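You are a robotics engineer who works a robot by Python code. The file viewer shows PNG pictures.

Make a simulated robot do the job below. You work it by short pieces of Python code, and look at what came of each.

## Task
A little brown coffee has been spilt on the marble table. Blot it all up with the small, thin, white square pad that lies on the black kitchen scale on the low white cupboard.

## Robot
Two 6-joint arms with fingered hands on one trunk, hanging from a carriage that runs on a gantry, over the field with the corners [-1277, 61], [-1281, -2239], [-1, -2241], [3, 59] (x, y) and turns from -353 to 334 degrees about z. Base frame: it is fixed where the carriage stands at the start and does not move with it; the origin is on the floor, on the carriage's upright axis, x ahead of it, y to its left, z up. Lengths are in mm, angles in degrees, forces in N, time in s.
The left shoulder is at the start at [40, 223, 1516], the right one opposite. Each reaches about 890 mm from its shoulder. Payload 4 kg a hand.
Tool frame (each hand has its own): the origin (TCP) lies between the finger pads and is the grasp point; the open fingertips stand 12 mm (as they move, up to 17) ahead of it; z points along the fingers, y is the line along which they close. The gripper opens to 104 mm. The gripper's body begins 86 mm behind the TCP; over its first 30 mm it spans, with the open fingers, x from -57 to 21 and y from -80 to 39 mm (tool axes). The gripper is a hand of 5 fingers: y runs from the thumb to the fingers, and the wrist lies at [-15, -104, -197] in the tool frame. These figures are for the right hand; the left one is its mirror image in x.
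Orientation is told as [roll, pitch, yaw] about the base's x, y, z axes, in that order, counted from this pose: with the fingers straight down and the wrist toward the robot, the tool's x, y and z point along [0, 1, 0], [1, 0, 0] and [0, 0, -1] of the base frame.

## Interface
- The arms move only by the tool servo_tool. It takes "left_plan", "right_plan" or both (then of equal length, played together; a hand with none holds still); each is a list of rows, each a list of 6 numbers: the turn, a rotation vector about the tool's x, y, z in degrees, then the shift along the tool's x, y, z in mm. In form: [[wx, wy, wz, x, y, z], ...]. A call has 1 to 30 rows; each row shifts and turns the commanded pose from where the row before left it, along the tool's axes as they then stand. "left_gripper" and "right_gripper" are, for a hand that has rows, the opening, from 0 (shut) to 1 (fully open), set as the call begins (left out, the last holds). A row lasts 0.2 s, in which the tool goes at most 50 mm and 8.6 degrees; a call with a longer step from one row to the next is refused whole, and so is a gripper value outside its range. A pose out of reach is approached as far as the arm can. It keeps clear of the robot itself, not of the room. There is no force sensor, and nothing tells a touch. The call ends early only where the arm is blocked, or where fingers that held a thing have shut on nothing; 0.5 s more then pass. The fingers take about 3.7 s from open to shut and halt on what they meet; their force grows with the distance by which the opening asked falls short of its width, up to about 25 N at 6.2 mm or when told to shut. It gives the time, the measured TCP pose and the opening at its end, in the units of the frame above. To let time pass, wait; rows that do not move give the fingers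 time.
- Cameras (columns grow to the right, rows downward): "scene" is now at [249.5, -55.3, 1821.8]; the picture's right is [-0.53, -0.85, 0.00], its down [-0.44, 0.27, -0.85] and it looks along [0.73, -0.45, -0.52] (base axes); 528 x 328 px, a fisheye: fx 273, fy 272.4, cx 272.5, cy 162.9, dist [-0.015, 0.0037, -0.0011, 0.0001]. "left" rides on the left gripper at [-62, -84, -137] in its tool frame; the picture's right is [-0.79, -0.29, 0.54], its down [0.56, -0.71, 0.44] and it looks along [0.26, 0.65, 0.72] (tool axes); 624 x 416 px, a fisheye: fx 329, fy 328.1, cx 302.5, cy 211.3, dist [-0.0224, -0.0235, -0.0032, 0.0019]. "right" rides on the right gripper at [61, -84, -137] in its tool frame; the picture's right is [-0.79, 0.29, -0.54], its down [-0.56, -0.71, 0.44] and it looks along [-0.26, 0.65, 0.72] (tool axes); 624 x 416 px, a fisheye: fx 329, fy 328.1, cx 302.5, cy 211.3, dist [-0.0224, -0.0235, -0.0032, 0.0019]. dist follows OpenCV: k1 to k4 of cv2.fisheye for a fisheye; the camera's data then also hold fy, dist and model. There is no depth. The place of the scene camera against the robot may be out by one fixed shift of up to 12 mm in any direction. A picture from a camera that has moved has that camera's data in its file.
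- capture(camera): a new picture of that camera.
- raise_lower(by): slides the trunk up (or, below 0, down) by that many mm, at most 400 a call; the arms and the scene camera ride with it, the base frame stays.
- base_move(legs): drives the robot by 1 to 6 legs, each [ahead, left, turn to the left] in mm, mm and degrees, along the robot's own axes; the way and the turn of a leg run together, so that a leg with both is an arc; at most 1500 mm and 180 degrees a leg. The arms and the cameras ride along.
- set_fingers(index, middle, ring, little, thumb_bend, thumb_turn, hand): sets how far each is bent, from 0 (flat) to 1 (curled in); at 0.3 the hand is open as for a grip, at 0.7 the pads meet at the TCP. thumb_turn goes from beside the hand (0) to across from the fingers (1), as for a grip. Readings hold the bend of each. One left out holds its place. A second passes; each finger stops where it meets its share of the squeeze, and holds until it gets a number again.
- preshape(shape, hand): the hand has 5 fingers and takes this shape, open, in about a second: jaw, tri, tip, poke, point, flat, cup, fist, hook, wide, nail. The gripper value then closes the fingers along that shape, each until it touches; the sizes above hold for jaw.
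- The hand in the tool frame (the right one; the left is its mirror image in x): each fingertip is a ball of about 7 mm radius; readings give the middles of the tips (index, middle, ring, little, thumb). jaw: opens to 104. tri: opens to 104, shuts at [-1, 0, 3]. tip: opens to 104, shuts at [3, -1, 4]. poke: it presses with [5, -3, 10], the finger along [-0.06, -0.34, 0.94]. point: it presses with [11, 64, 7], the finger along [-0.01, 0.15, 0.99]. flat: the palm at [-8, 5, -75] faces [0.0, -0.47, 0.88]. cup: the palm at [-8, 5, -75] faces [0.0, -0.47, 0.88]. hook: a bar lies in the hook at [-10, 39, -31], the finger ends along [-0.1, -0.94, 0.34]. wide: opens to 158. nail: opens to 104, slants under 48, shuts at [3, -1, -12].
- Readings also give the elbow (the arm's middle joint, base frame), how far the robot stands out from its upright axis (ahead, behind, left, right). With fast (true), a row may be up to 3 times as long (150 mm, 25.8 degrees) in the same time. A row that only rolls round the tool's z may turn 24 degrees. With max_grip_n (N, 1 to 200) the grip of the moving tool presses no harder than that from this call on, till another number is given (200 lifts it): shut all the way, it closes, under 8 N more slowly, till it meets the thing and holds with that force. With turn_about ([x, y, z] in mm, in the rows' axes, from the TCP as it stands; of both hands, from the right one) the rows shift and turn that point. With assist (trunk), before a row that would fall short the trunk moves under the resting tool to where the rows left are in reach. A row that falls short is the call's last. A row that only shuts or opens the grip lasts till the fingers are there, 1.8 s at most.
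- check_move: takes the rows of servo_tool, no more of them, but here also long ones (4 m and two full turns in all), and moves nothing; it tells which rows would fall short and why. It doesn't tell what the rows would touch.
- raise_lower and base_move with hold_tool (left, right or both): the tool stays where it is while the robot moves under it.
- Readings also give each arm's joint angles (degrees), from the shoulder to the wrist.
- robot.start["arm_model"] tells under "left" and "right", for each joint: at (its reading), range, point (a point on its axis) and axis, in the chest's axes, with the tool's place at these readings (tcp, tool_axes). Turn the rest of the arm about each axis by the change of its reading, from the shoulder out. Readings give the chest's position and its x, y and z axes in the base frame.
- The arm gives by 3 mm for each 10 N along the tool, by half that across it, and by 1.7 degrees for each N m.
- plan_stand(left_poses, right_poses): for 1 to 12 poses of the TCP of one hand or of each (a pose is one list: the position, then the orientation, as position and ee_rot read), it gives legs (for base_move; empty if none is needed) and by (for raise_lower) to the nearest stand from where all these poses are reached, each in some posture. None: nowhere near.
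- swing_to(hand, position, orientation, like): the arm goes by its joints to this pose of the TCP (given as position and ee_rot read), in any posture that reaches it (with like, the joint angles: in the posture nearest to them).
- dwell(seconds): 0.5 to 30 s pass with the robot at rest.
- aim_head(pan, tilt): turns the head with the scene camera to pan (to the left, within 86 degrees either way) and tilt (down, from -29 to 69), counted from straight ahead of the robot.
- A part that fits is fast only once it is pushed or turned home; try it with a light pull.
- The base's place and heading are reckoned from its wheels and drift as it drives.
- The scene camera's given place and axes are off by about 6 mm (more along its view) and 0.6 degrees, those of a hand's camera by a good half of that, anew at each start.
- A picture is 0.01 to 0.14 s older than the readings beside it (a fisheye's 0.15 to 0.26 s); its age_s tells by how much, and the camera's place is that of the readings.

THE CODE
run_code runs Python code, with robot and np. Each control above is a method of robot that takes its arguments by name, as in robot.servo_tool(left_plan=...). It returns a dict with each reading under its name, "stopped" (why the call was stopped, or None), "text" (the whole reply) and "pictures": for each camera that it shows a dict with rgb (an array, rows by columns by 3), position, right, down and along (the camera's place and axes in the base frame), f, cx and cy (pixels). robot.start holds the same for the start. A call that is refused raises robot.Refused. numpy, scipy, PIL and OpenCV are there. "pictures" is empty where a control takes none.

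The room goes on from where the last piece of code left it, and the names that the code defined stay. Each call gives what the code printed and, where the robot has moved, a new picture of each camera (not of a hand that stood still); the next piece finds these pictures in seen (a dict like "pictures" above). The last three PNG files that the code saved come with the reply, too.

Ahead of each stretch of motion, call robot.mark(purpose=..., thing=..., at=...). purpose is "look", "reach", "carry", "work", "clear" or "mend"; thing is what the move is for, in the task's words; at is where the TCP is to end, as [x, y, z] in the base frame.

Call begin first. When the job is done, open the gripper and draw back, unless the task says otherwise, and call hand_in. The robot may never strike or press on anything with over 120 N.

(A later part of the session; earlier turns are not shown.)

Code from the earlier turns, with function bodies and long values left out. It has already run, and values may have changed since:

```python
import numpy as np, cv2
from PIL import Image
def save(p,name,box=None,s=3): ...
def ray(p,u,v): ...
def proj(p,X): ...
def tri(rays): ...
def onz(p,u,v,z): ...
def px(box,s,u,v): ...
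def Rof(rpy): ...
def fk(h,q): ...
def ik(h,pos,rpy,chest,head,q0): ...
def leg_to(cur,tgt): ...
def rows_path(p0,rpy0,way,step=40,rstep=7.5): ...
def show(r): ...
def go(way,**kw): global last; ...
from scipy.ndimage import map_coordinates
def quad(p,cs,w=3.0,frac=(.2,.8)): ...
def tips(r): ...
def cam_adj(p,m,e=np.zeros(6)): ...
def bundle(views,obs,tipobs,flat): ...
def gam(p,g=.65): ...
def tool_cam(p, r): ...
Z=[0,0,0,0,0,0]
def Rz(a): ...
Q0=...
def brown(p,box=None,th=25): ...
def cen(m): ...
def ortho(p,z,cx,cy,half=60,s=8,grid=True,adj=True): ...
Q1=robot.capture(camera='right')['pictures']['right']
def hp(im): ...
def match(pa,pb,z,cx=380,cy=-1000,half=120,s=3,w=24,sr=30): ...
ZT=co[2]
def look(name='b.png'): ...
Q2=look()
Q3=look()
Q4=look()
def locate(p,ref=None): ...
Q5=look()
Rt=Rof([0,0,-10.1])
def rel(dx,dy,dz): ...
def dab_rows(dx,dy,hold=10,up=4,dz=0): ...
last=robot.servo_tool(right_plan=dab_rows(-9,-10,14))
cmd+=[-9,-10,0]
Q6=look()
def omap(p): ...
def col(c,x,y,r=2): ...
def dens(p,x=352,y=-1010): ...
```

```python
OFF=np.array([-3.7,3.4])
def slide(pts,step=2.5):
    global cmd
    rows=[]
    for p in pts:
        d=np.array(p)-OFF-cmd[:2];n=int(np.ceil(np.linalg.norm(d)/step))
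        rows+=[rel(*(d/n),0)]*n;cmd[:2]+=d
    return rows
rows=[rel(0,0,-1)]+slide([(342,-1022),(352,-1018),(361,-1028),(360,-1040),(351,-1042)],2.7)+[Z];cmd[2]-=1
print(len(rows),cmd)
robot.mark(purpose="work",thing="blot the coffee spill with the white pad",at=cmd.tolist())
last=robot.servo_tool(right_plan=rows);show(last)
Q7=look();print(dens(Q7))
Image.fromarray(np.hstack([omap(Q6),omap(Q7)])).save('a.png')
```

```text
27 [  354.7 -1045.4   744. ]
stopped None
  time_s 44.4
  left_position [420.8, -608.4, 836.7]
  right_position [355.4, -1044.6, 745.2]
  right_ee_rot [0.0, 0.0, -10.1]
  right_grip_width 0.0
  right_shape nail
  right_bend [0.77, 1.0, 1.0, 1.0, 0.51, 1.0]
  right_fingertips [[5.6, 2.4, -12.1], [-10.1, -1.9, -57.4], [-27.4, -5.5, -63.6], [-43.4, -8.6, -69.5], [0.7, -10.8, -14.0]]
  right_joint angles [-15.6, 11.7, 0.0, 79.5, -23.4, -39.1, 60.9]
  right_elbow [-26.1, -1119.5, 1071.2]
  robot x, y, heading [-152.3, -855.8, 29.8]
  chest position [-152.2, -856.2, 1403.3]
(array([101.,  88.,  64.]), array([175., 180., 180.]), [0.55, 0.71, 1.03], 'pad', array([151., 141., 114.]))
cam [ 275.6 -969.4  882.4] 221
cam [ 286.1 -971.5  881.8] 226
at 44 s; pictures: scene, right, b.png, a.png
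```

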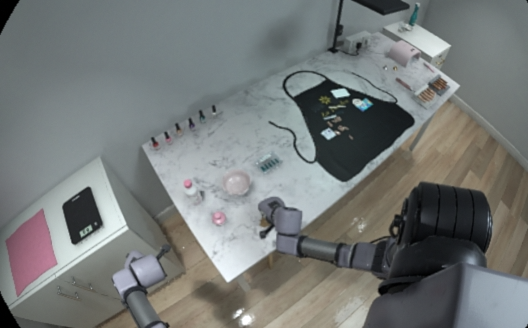

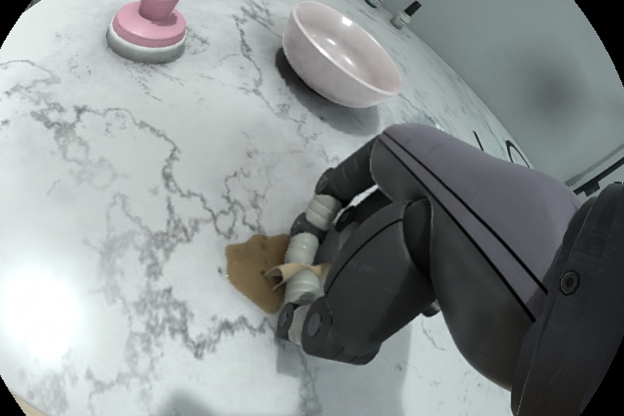

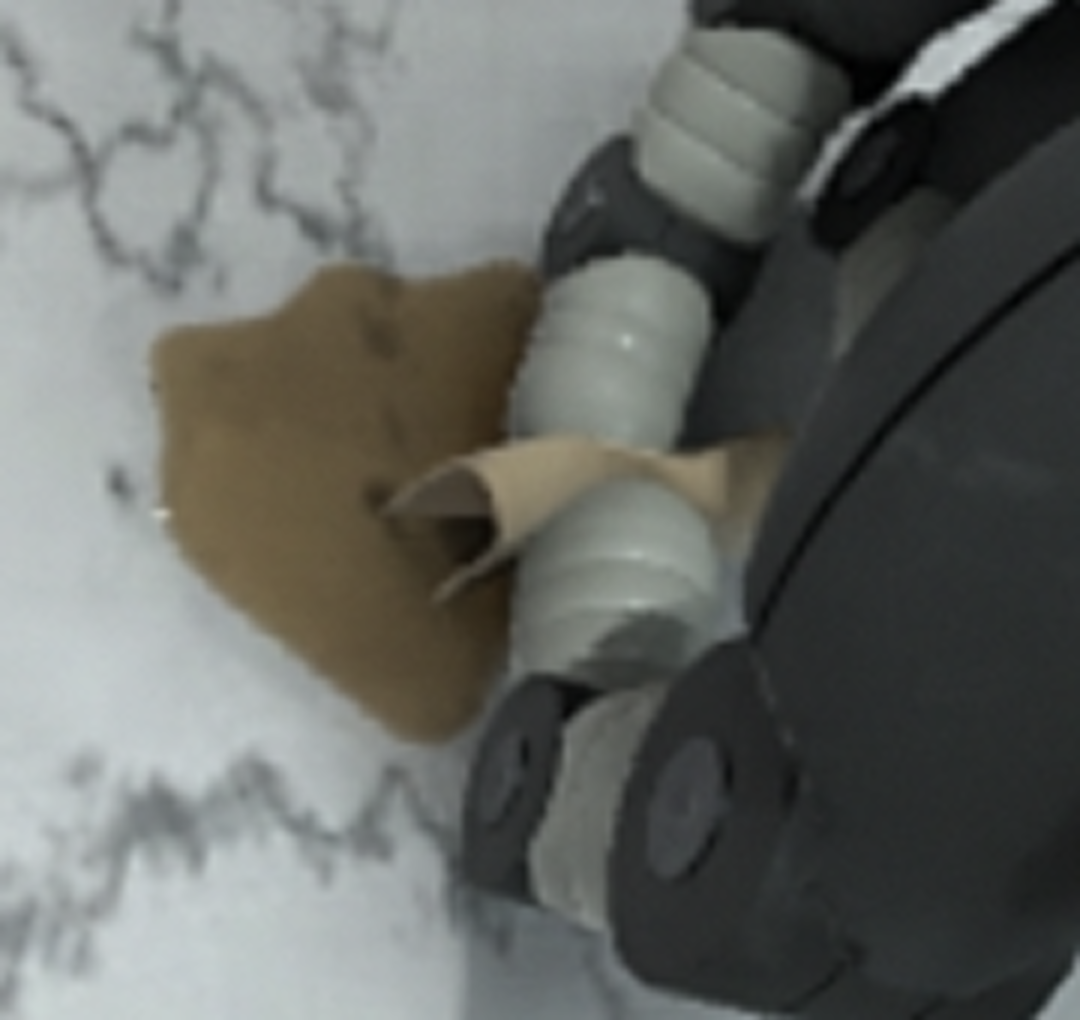

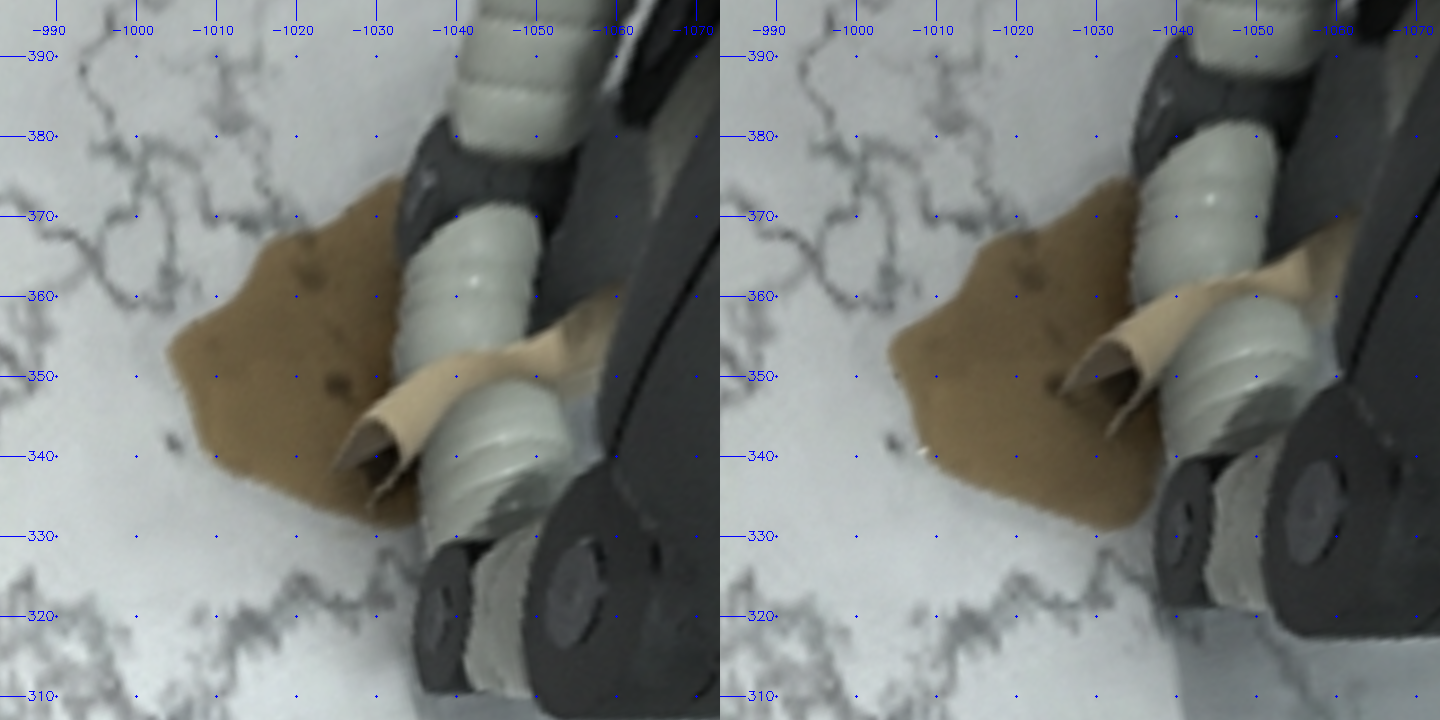

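```python
robot.mark(purpose="work",thing="lay the white pad flat on the coffee spill",at=[354,-1027.5,746.5])
rows=[rel(0,3,2.5),rel(-.3,6,0),rel(-.4,6,0),rel(0,3,0)];cmd+=[-.7,18,2.5]
last=robot.servo_tool(right_plan=rows)
last=robot.servo_tool(right_plan=[Z]*10,right_gripper=44/104);show(last)
Q8=look();print(dens(Q8))
Image.fromarray(np.hstack([omap(Q7),omap(Q8)])).save('a.png')
```

```text
stopped None
  time_s 48.4
  left_position [420.4, -608.4, 836.5]
  right_position [355.7, -1028.1, 745.3]
  right_ee_rot [0.0, 0.0, -10.2]
  right_grip_width 42.0
  right_shape nail
  right_bend [0.63, 0.93, 0.95, 0.96, 0.41, 1.0]
  right_fingertips [[8.0, 27.5, -11.7], [-10.7, -3.6, -47.1], [-25.9, -7.5, -55.6], [-41.6, -10.2, -62.5], [-0.6, -30.3, -12.7]]
  right_joint angles [-14.6, 9.6, 0.0, 79.7, -25.0, -40.2, 60.5]
  right_elbow [-29.0, -1108.2, 1066.2]
  robot x, y, heading [-152.3, -855.8, 29.8]
  chest position [-152.5, -856.2, 1403.3]
(array([136., 140., 136.]), array([161., 166., 166.]), [0.17, 0.17, 0.2], 'pad', array([159., 152., 130.]))
cam [ 286.1 -971.5  881.8] 226
cam [ 284.2 -954.1  883.6] 197
at 48 s; pictures: scene, right, b.png, a.png
```

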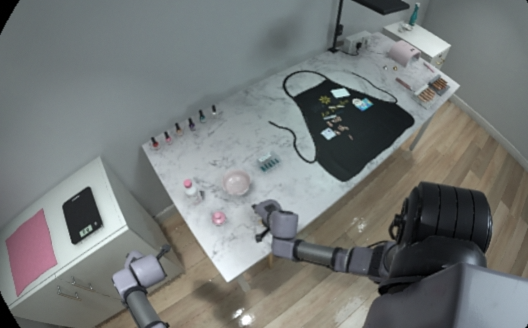

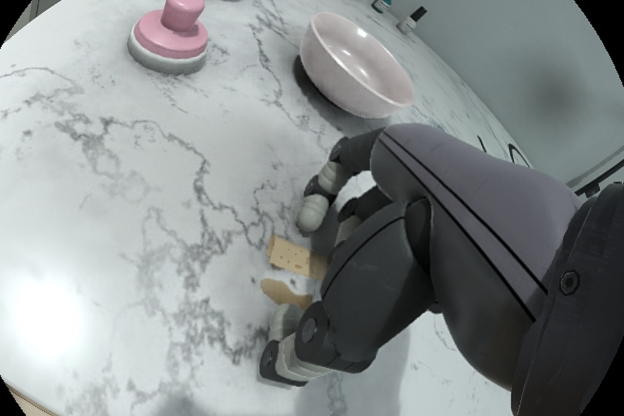

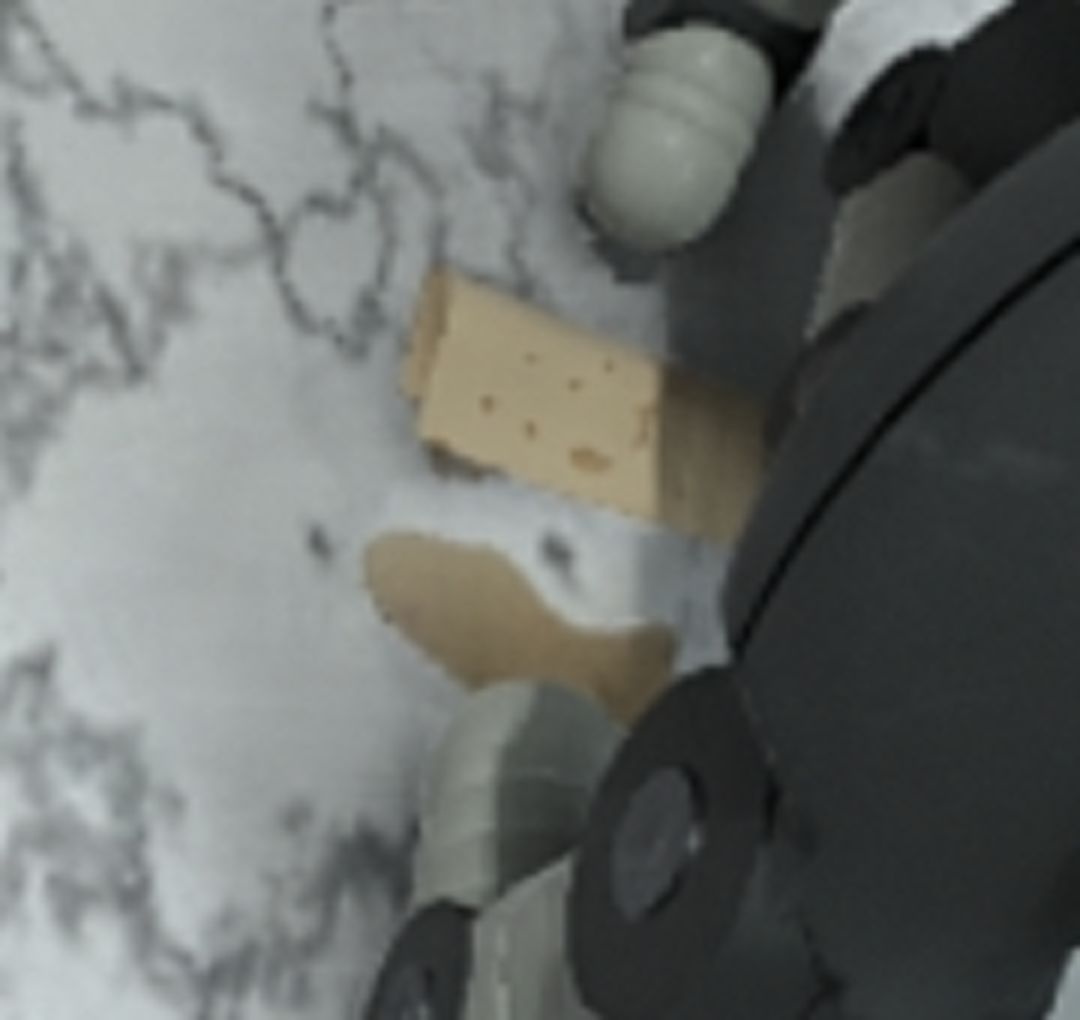

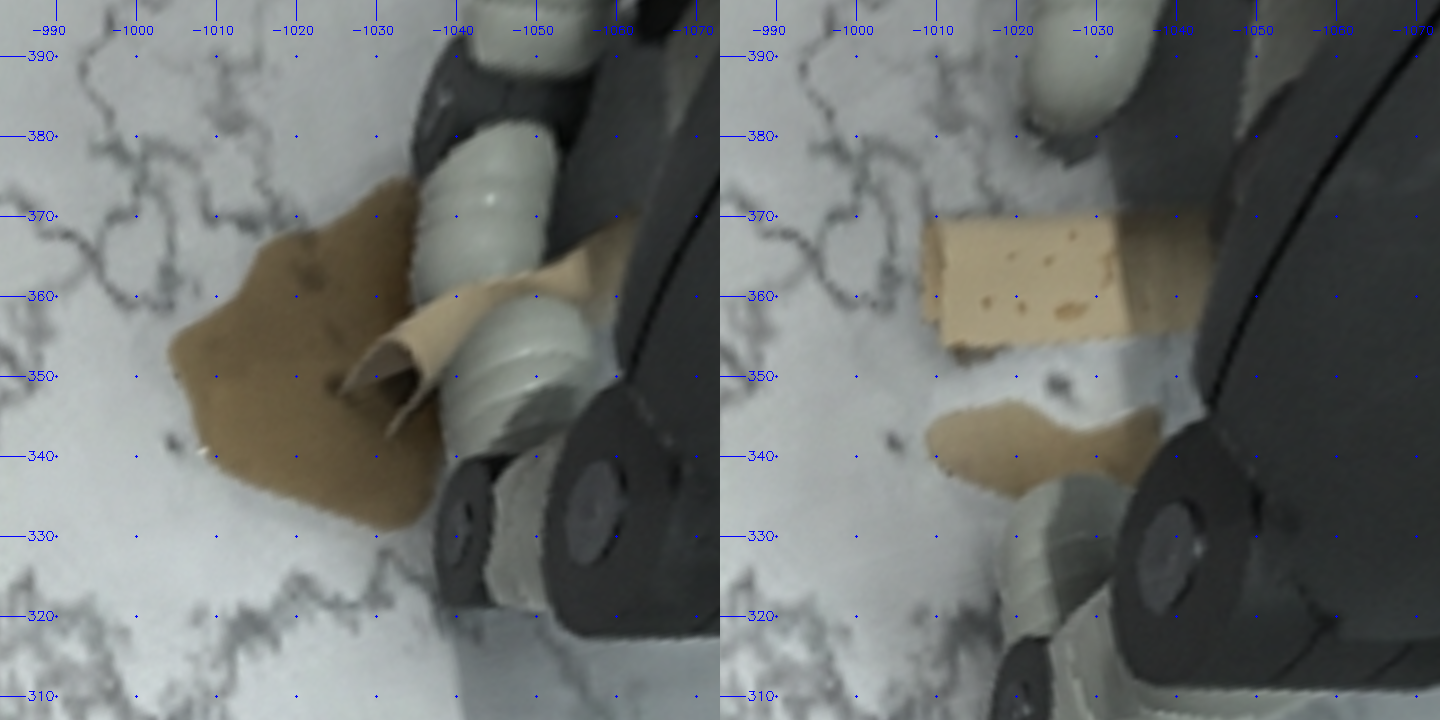

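```python
robot.mark(purpose="work",thing="push the white pad over the rest of the coffee",at=[326,-1027,745])
rows=[rel(-2,.3,-1.3)]+[rel(-2,0,0)]*9+[Z]*2;cmd+=[-20,.3,-1.3]
last=robot.servo_tool(right_plan=rows);show(last)
Q9=look()
Image.fromarray(np.hstack([omap(Q8),omap(Q9)])).save('a.png')
```

```text
stopped None
  time_s 50.9
  left_position [420.8, -608.3, 836.7]
  right_position [334.6, -1026.6, 745.1]
  right_ee_rot [0.0, -0.1, -10.1]
  right_grip_width 42.9
  right_shape nail
  right_bend [0.62, 0.93, 0.95, 0.96, 0.4, 1.0]
  right_fingertips [[8.4, 29.3, -11.9], [-10.7, -3.6, -47.1], [-25.9, -7.5, -55.6], [-41.6, -10.2, -62.5], [-0.6, -30.3, -12.7]]
  right_joint angles [-17.6, 8.4, 0.0, 82.0, -27.3, -39.8, 62.0]
  right_elbow [-47.2, -1109.4, 1069.1]
  robot x, y, heading [-152.3, -855.8, 29.8]
  chest position [-152.2, -856.2, 1403.3]
cam [ 284.2 -954.1  883.6] 197
cam [ 263.  -953.5  883.2] 191
at 51 s; pictures: scene, right, b.png, a.png
```

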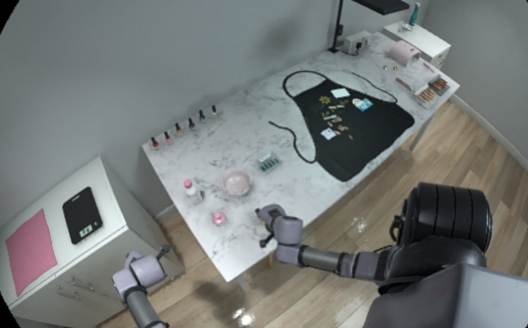

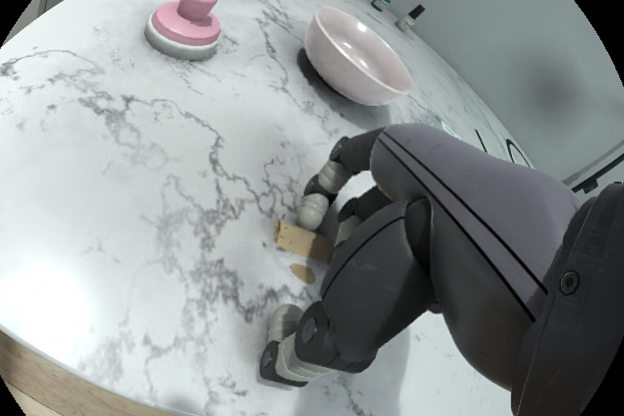

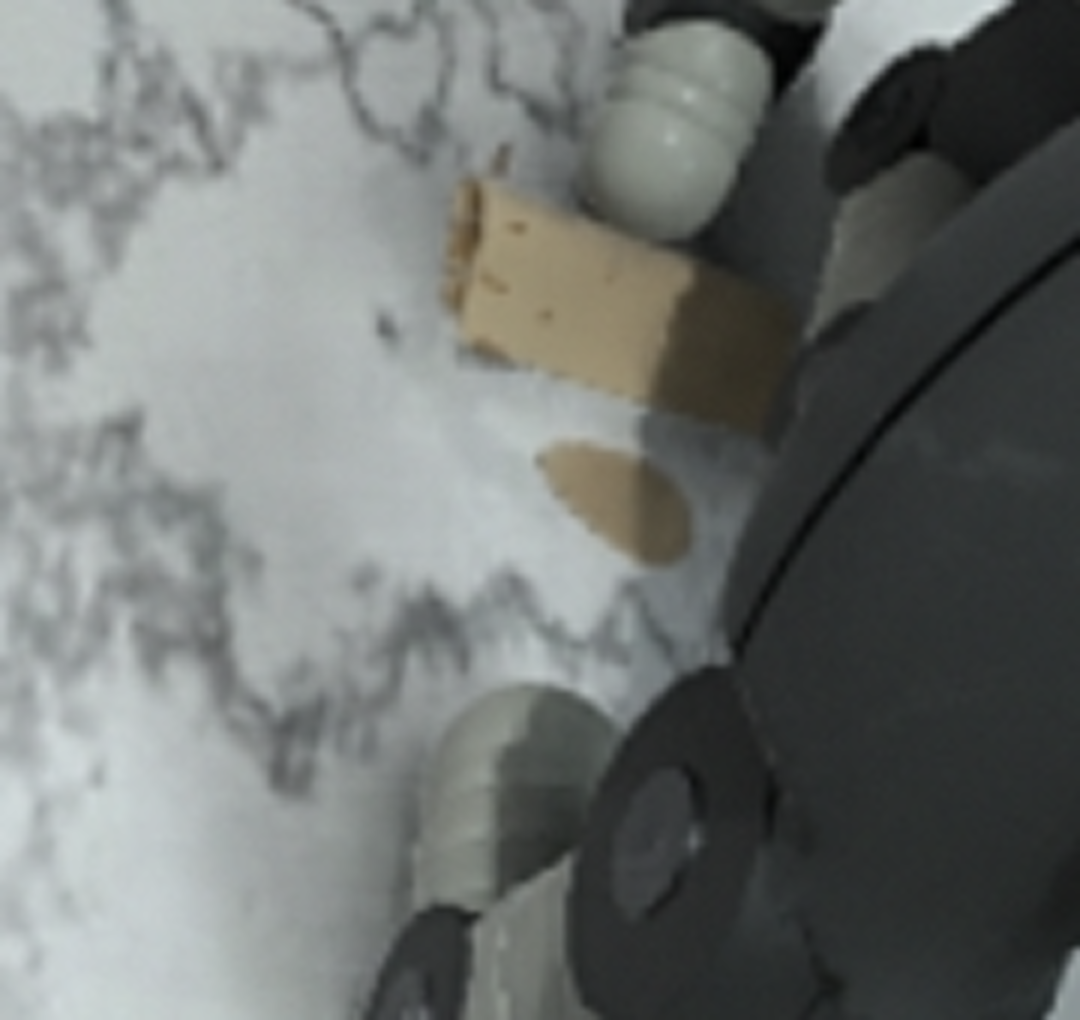

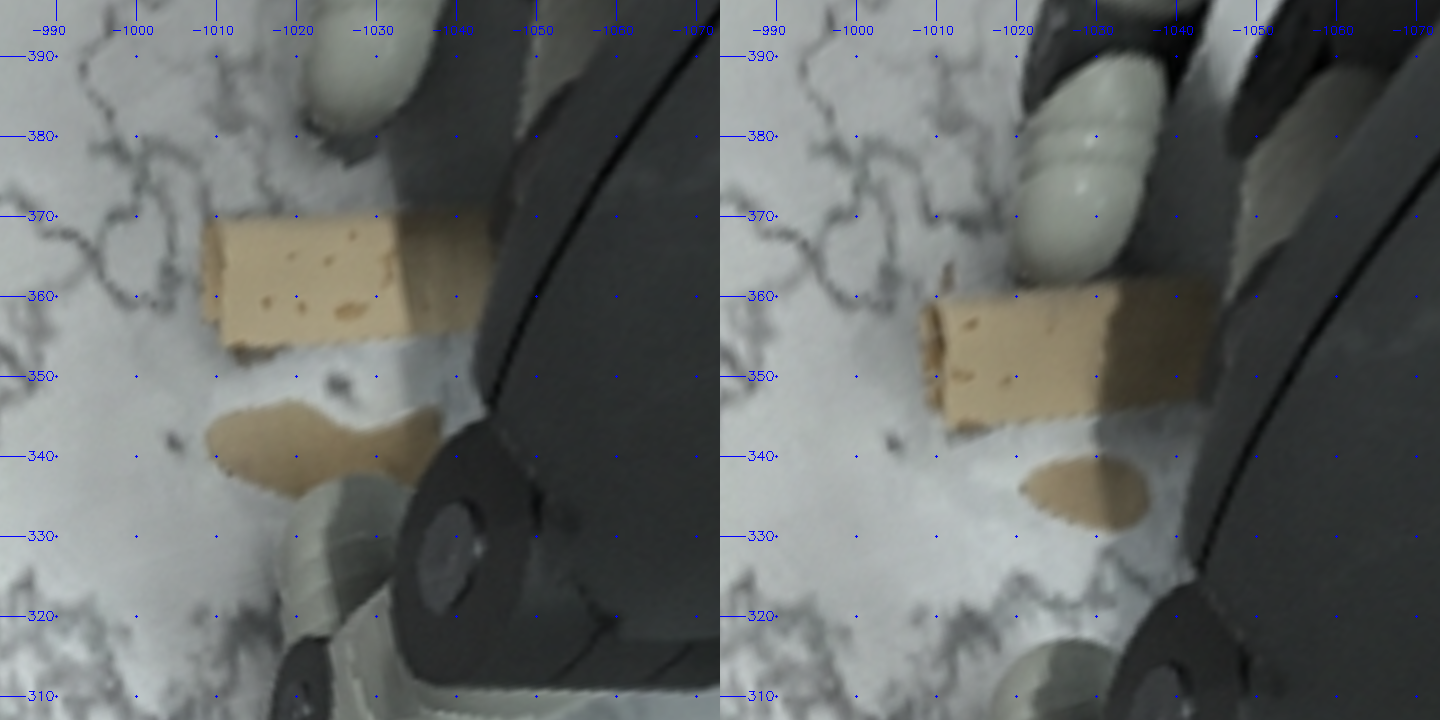

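```python
robot.mark(purpose="work",thing="push the white pad over the rest of the coffee",at=[316,-1027,745])
rows=[rel(-2,0,0)]*9+[Z]*10;cmd+=[-18,0,0]
last=robot.servo_tool(right_plan=rows);show(last)
Q10=robot.capture(camera='right')['pictures']['right'];save(Q10,'b.png',(220,150,400,320),6)
Image.fromarray(np.hstack([omap(Q9),omap(Q10)])).save('a.png')
```

```text
stopped None
  time_s 54.8
  left_position [420.8, -608.4, 836.7]
  right_position [316.6, -1027.4, 745.0]
  right_ee_rot [-0.1, -0.1, -10.2]
  right_grip_width 43.0
  right_shape nail
  right_bend [0.63, 0.93, 0.95, 0.96, 0.4, 1.0]
  right_fingertips [[8.6, 27.8, -12.7], [-10.7, -3.6, -47.1], [-25.9, -7.5, -55.6], [-41.6, -10.2, -62.5], [-0.6, -30.3, -12.7]]
  right_joint angles [-20.1, 7.5, 0.0, 83.8, -29.0, -39.5, 63.0]
  right_elbow [-60.2, -1114.5, 1072.0]
  robot x, y, heading [-152.3, -855.8, 29.8]
  chest position [-152.2, -856.2, 1403.3]
cam [ 263.  -953.5  883.2] 191
cam [ 245.5 -954.6  882.9] 195
at 55 s; pictures: scene, right, b.png, a.png
```

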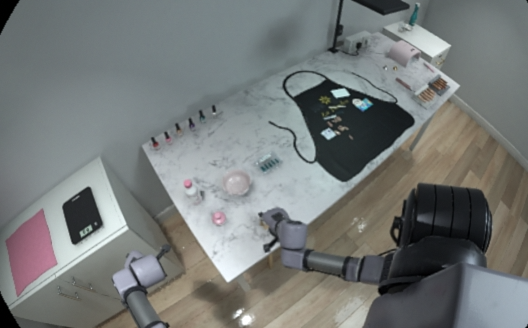

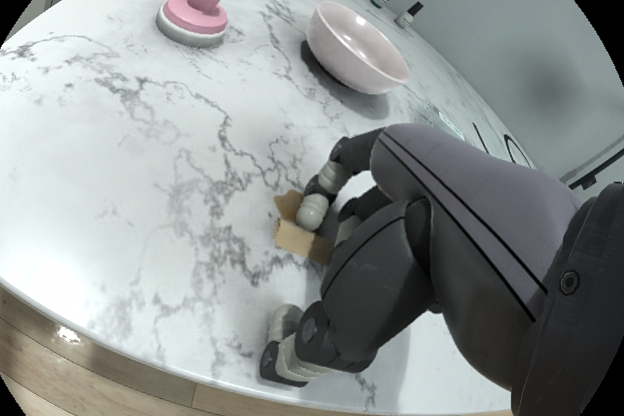

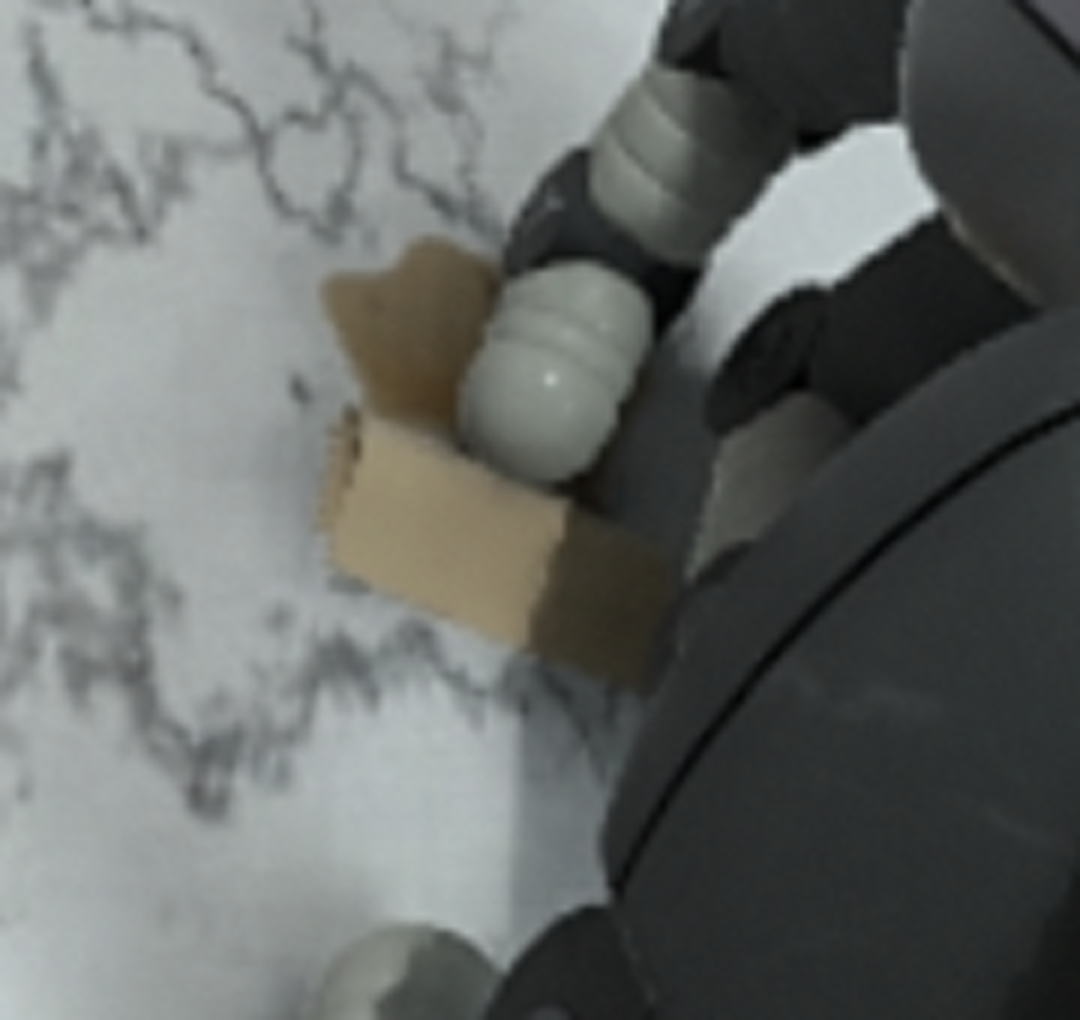

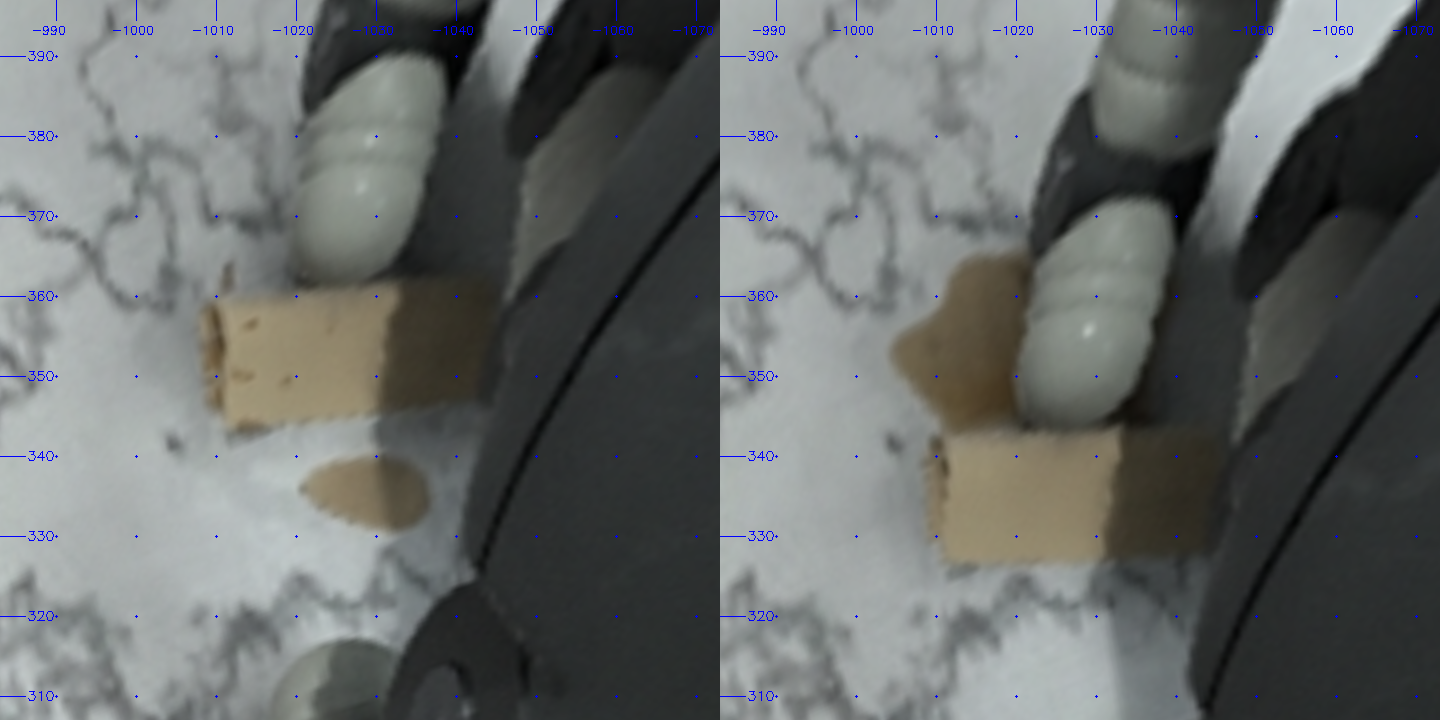

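```python
def dens2(p,a,b):
    c,e,n=locate(p);A=col(c,*a,1.5);B=col(c,*b,1.5);d=-np.log(A/B);return A.round(),B.round(),d.round(2).tolist(),'b-r',round(d[2]-d[0],2)
for p in (Q1,Q3,Q4,Q5,Q6,Q7): print(dens2(p,(352,-1010),(349,-999)))
print('8',dens2(Q8,(341,-1017),(335,-1005)))
print('9',dens2(Q9,(336,-1026),(334,-1015)))
print('10',dens2(Q10,(353,-1010),(349,-1001)),dens2(Q10,(348,-1015),(349,-1001)),dens2(Q10,(360,-1016),(349,-1001)))
print('pad',dens2(Q8,(364,-1015),(335,-1005)),dens2(Q9,(353,-1022),(334,-1015)),dens2(Q10,(335,-1020),(334,-1003)))
Image.fromarray((255*(omap(Q10)/255.)**.55).astype(np.uint8)).save('a.png')
save(seen['scene'],'b.png',(240,195,310,265),12)
```

```text
(array([97., 65., 27.]), array([186., 193., 193.]), [0.65, 1.09, 1.96], 'b-r', np.float64(1.31))
(array([87., 66., 38.]), array([172., 177., 176.]), [0.68, 0.98, 1.54], 'b-r', np.float64(0.86))
(array([85., 70., 45.]), array([164., 169., 169.]), [0.65, 0.88, 1.32], 'b-r', np.float64(0.67))
(array([83., 72., 52.]), array([151., 156., 155.]), [0.6, 0.77, 1.1], 'b-r', np.float64(0.49))
(array([105.,  92.,  65.]), array([188., 194., 193.]), [0.58, 0.75, 1.08], 'b-r', np.float64(0.5))
(array([101.,  88.,  64.]), array([175., 181., 181.]), [0.55, 0.72, 1.04], 'b-r', np.float64(0.48))
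8 (array([128., 118.,  94.]), array([158., 163., 163.]), [0.21, 0.32, 0.55], 'b-r', np.float64(0.34))
9 (array([136., 124.,  99.]), array([175., 182., 183.]), [0.25, 0.39, 0.62], 'b-r', np.float64(0.36))
10 (array([96., 86., 66.]), array([152., 157., 157.]), [0.46, 0.6, 0.87], 'b-r', np.float64(0.41)) (array([81., 67., 44.]), array([152., 157., 157.]), [0.64, 0.86, 1.27], 'b-r', np.float64(0.63)) (array([88., 79., 61.]), array([152., 157., 157.]), [0.54, 0.68, 0.94], 'b-r', np.float64(0.4))
pad (array([160., 149., 121.]), array([158., 163., 163.]), [-0.01, 0.09, 0.3], 'b-r', np.float64(0.31)) (array([147., 136., 109.]), array([175., 182., 183.]), [0.18, 0.3, 0.52], 'b-r', np.float64(0.34)) (array([142., 132., 105.]), array([144., 149., 149.]), [0.02, 0.13, 0.35], 'b-r', np.float64(0.33))
cam [ 245.5 -954.6  882.9] 195
at 55 s; pictures: a.png, b.png
```

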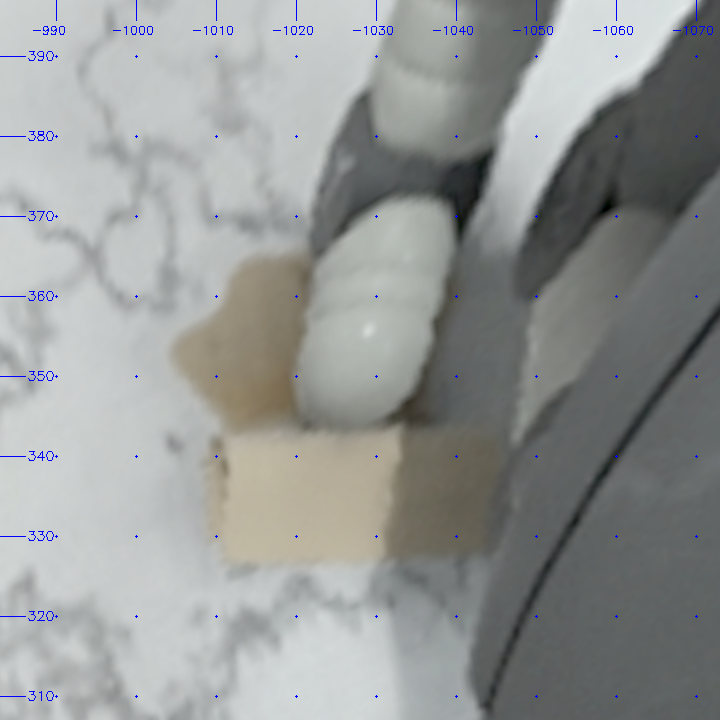

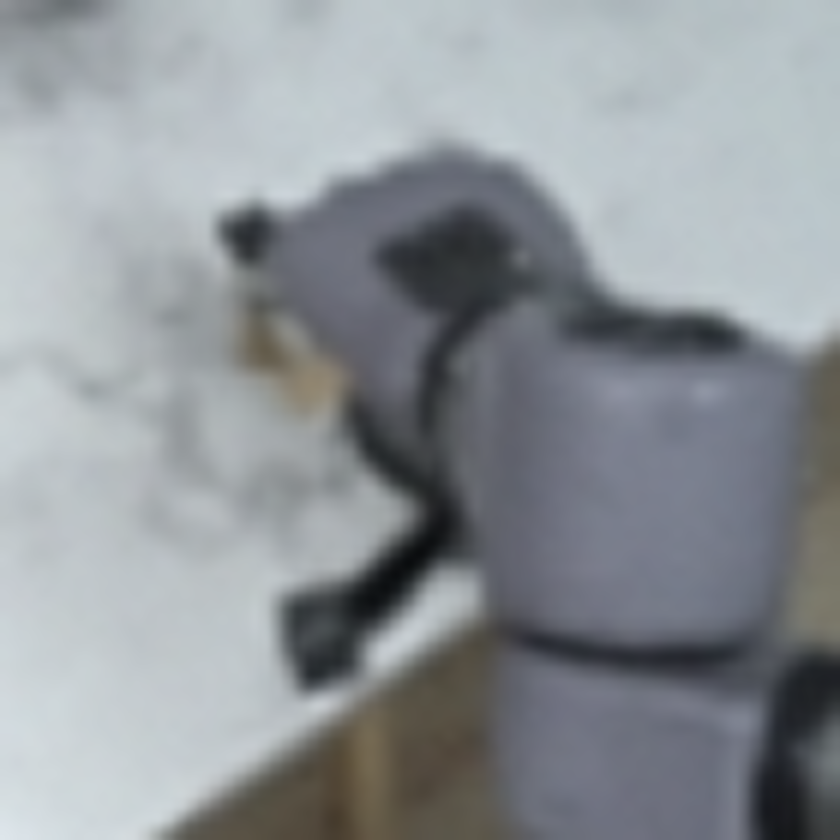

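```python
robot.mark(purpose="work",thing="let the white pad soak up the coffee",at=[345,-1030,746])
rows=[rel(4,0,2.5),rel(10,-1.5,0),rel(10,-1.5,0),rel(4,0,-1.5)];cmd+=[28,-3,1]
last=robot.servo_tool(right_plan=rows)
Q11a=robot.capture(camera='right')['pictures']['right']
last=robot.dwell(seconds=15);show(last)
Q11=look()
Image.fromarray(np.hstack([omap(Q11a),omap(Q11)])).save('a.png')
for p in(Q11a,Q11):print(dens2(p,(353,-1010),(349,-1001)),dens2(p,(348,-1015),(349,-1001)),dens2(p,(360,-1016),(349,-1001)))
```

```text
stopped None
  time_s 71.1
  left_position [420.4, -608.4, 836.5]
  right_position [343.1, -1031.0, 745.8]
  right_ee_rot [-0.1, 0.0, -10.2]
  right_grip_width 42.8
  right_shape nail
  right_bend [0.62, 0.93, 0.95, 0.96, 0.4, 1.0]
  right_fingertips [[8.8, 27.8, -11.6], [-10.7, -3.6, -47.1], [-25.9, -7.5, -55.6], [-41.6, -10.2, -62.5], [-0.6, -30.3, -12.7]]
  right_joint angles [-16.4, 9.3, 0.0, 81.0, -25.8, -40.0, 61.2]
  right_elbow [-37.4, -1111.4, 1067.3]
  robot x, y, heading [-152.3, -855.8, 29.8]
  chest position [-152.5, -856.2, 1403.3]
cam [ 271.7 -957.   883.5] 201
cam [ 273.  -956.8  883.3] 199
(array([107.,  97.,  74.]), array([165., 170., 169.]), [0.43, 0.56, 0.83], 'b-r', np.float64(0.4)) (array([111.,  94.,  63.]), array([165., 170., 169.]), [0.39, 0.6, 0.99], 'b-r', np.float64(0.59)) (array([103.,  93.,  72.]), array([165., 170., 169.]), [0.47, 0.6, 0.86], 'b-r', np.float64(0.38))
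(array([114., 102.,  77.]), array([174., 179., 179.]), [0.42, 0.56, 0.84], 'b-r', np.float64(0.42)) (array([117.,  97.,  65.]), array([174., 179., 179.]), [0.4, 0.61, 1.01], 'b-r', np.float64(0.61)) (array([109.,  98.,  76.]), array([174., 179., 179.]), [0.47, 0.6, 0.85], 'b-r', np.float64(0.39))
at 71 s; pictures: scene, right, b.png, a.png
```

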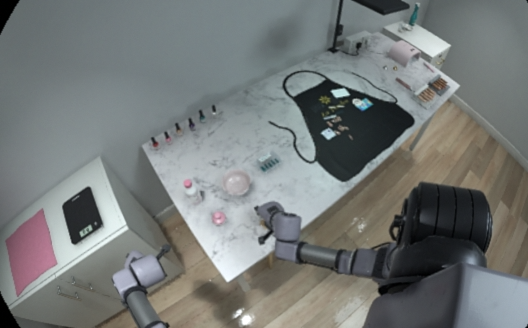

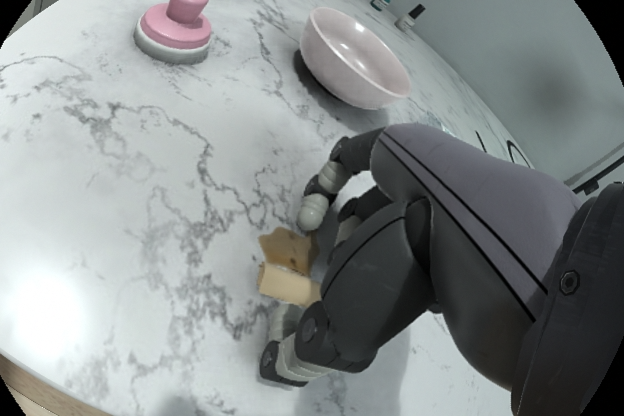

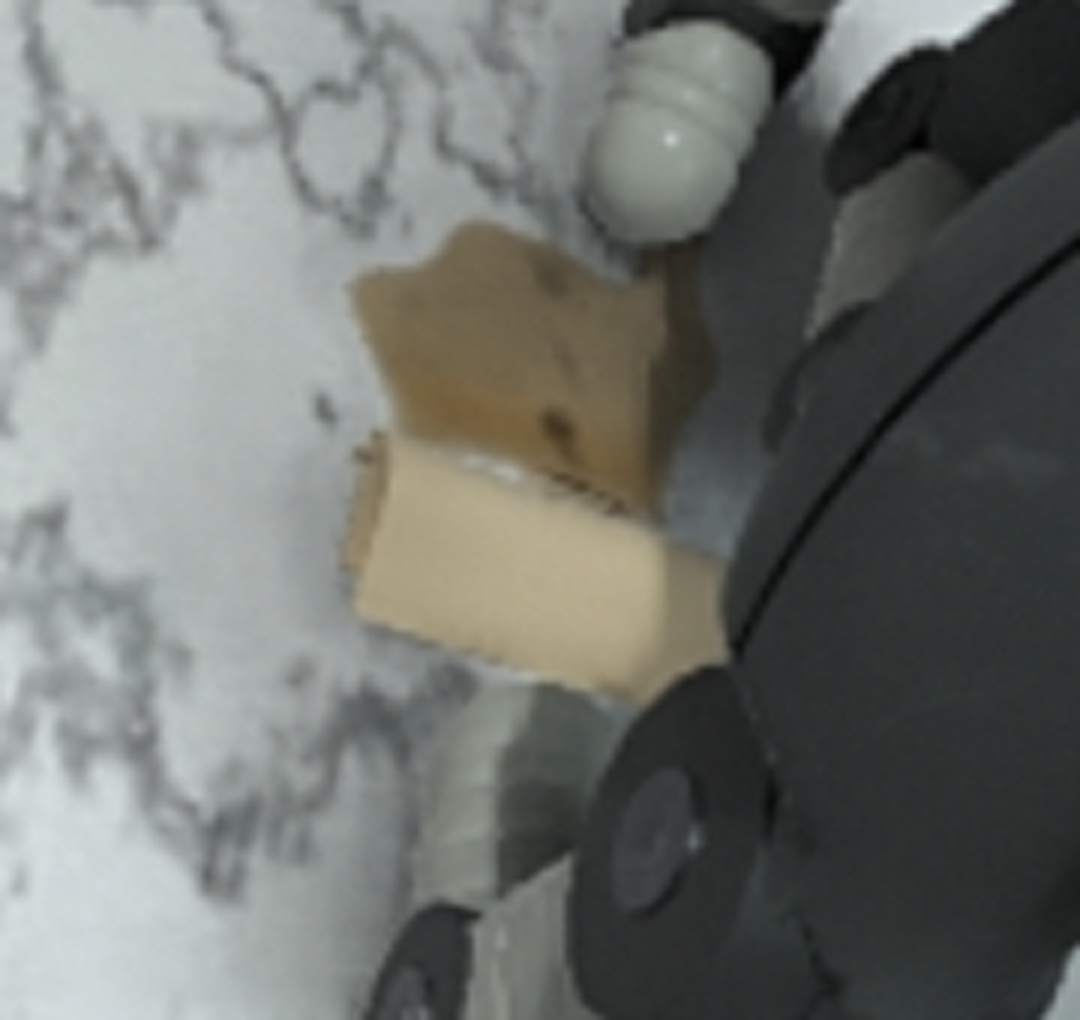

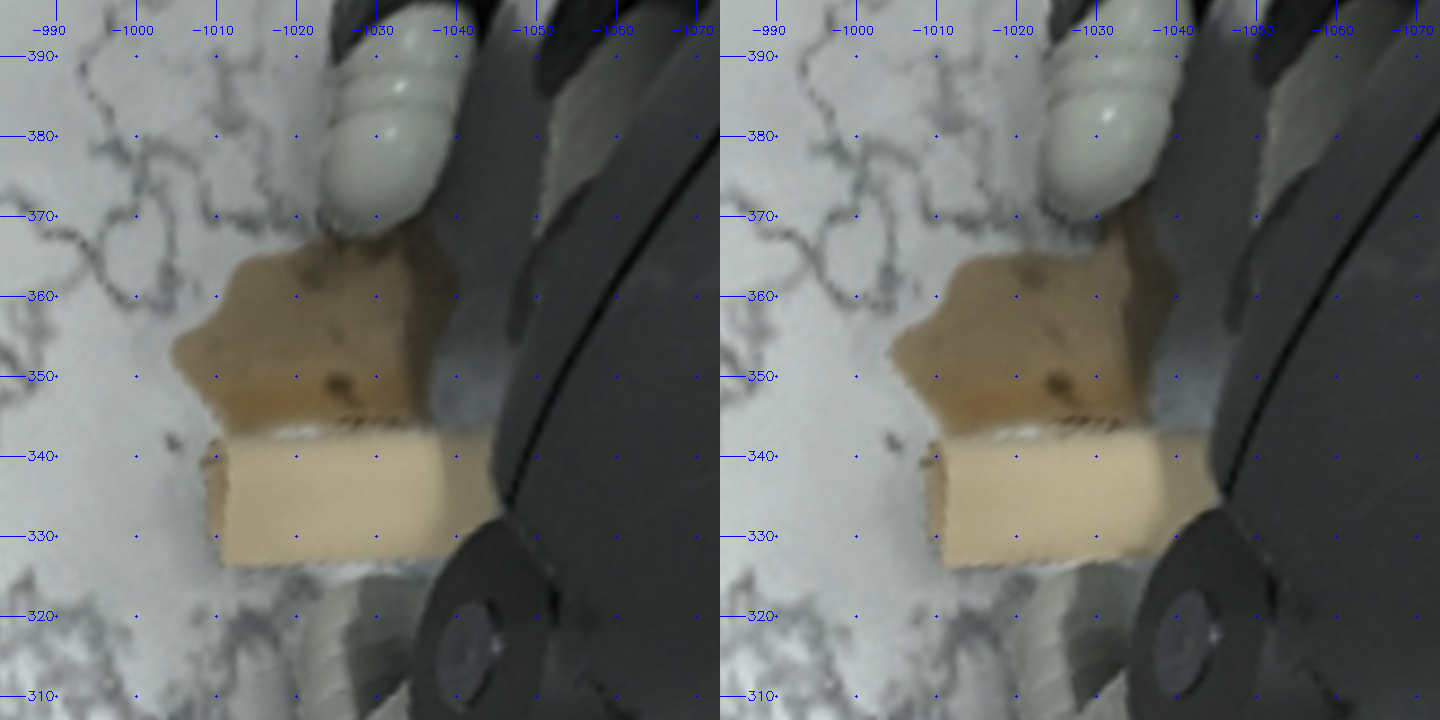

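```python
robot.mark(purpose="work",thing="push the white pad over the rest of the coffee",at=[374,-1030,745])
rows=[rel(2.5,0,-.7)]+[rel(2.5,0,0)]*11+[Z]*5;cmd+=[30,0,-.7]
last=robot.servo_tool(right_plan=rows);show(last)
Q12=robot.capture(camera='right')['pictures']['right'];save(Q12,'b.png',(200,210,380,380),6)
Image.fromarray(np.hstack([omap(Q11),omap(Q12)])).save('a.png')
```

```text
stopped None
  time_s 74.6
  left_position [420.4, -608.4, 836.6]
  right_position [372.8, -1030.7, 744.8]
  right_ee_rot [-0.1, 0.0, -10.1]
  right_grip_width 43.5
  right_shape nail
  right_bend [0.62, 0.93, 0.95, 0.96, 0.4, 1.0]
  right_fingertips [[7.8, 28.8, -12.3], [-10.7, -3.6, -47.1], [-25.9, -7.5, -55.6], [-41.6, -10.2, -62.5], [-0.6, -30.3, -12.7]]
  right_joint angles [-12.1, 10.8, 0.0, 77.2, -23.3, -39.9, 59.6]
  right_elbow [-8.3, -1104.5, 1063.2]
  robot x, y, heading [-152.3, -855.8, 29.8]
  chest position [-152.5, -856.2, 1403.3]
cam [ 273.  -956.8  883.3] 199
cam [ 302.4 -956.7  882.9] 190
at 75 s; pictures: scene, right, b.png, a.png
```

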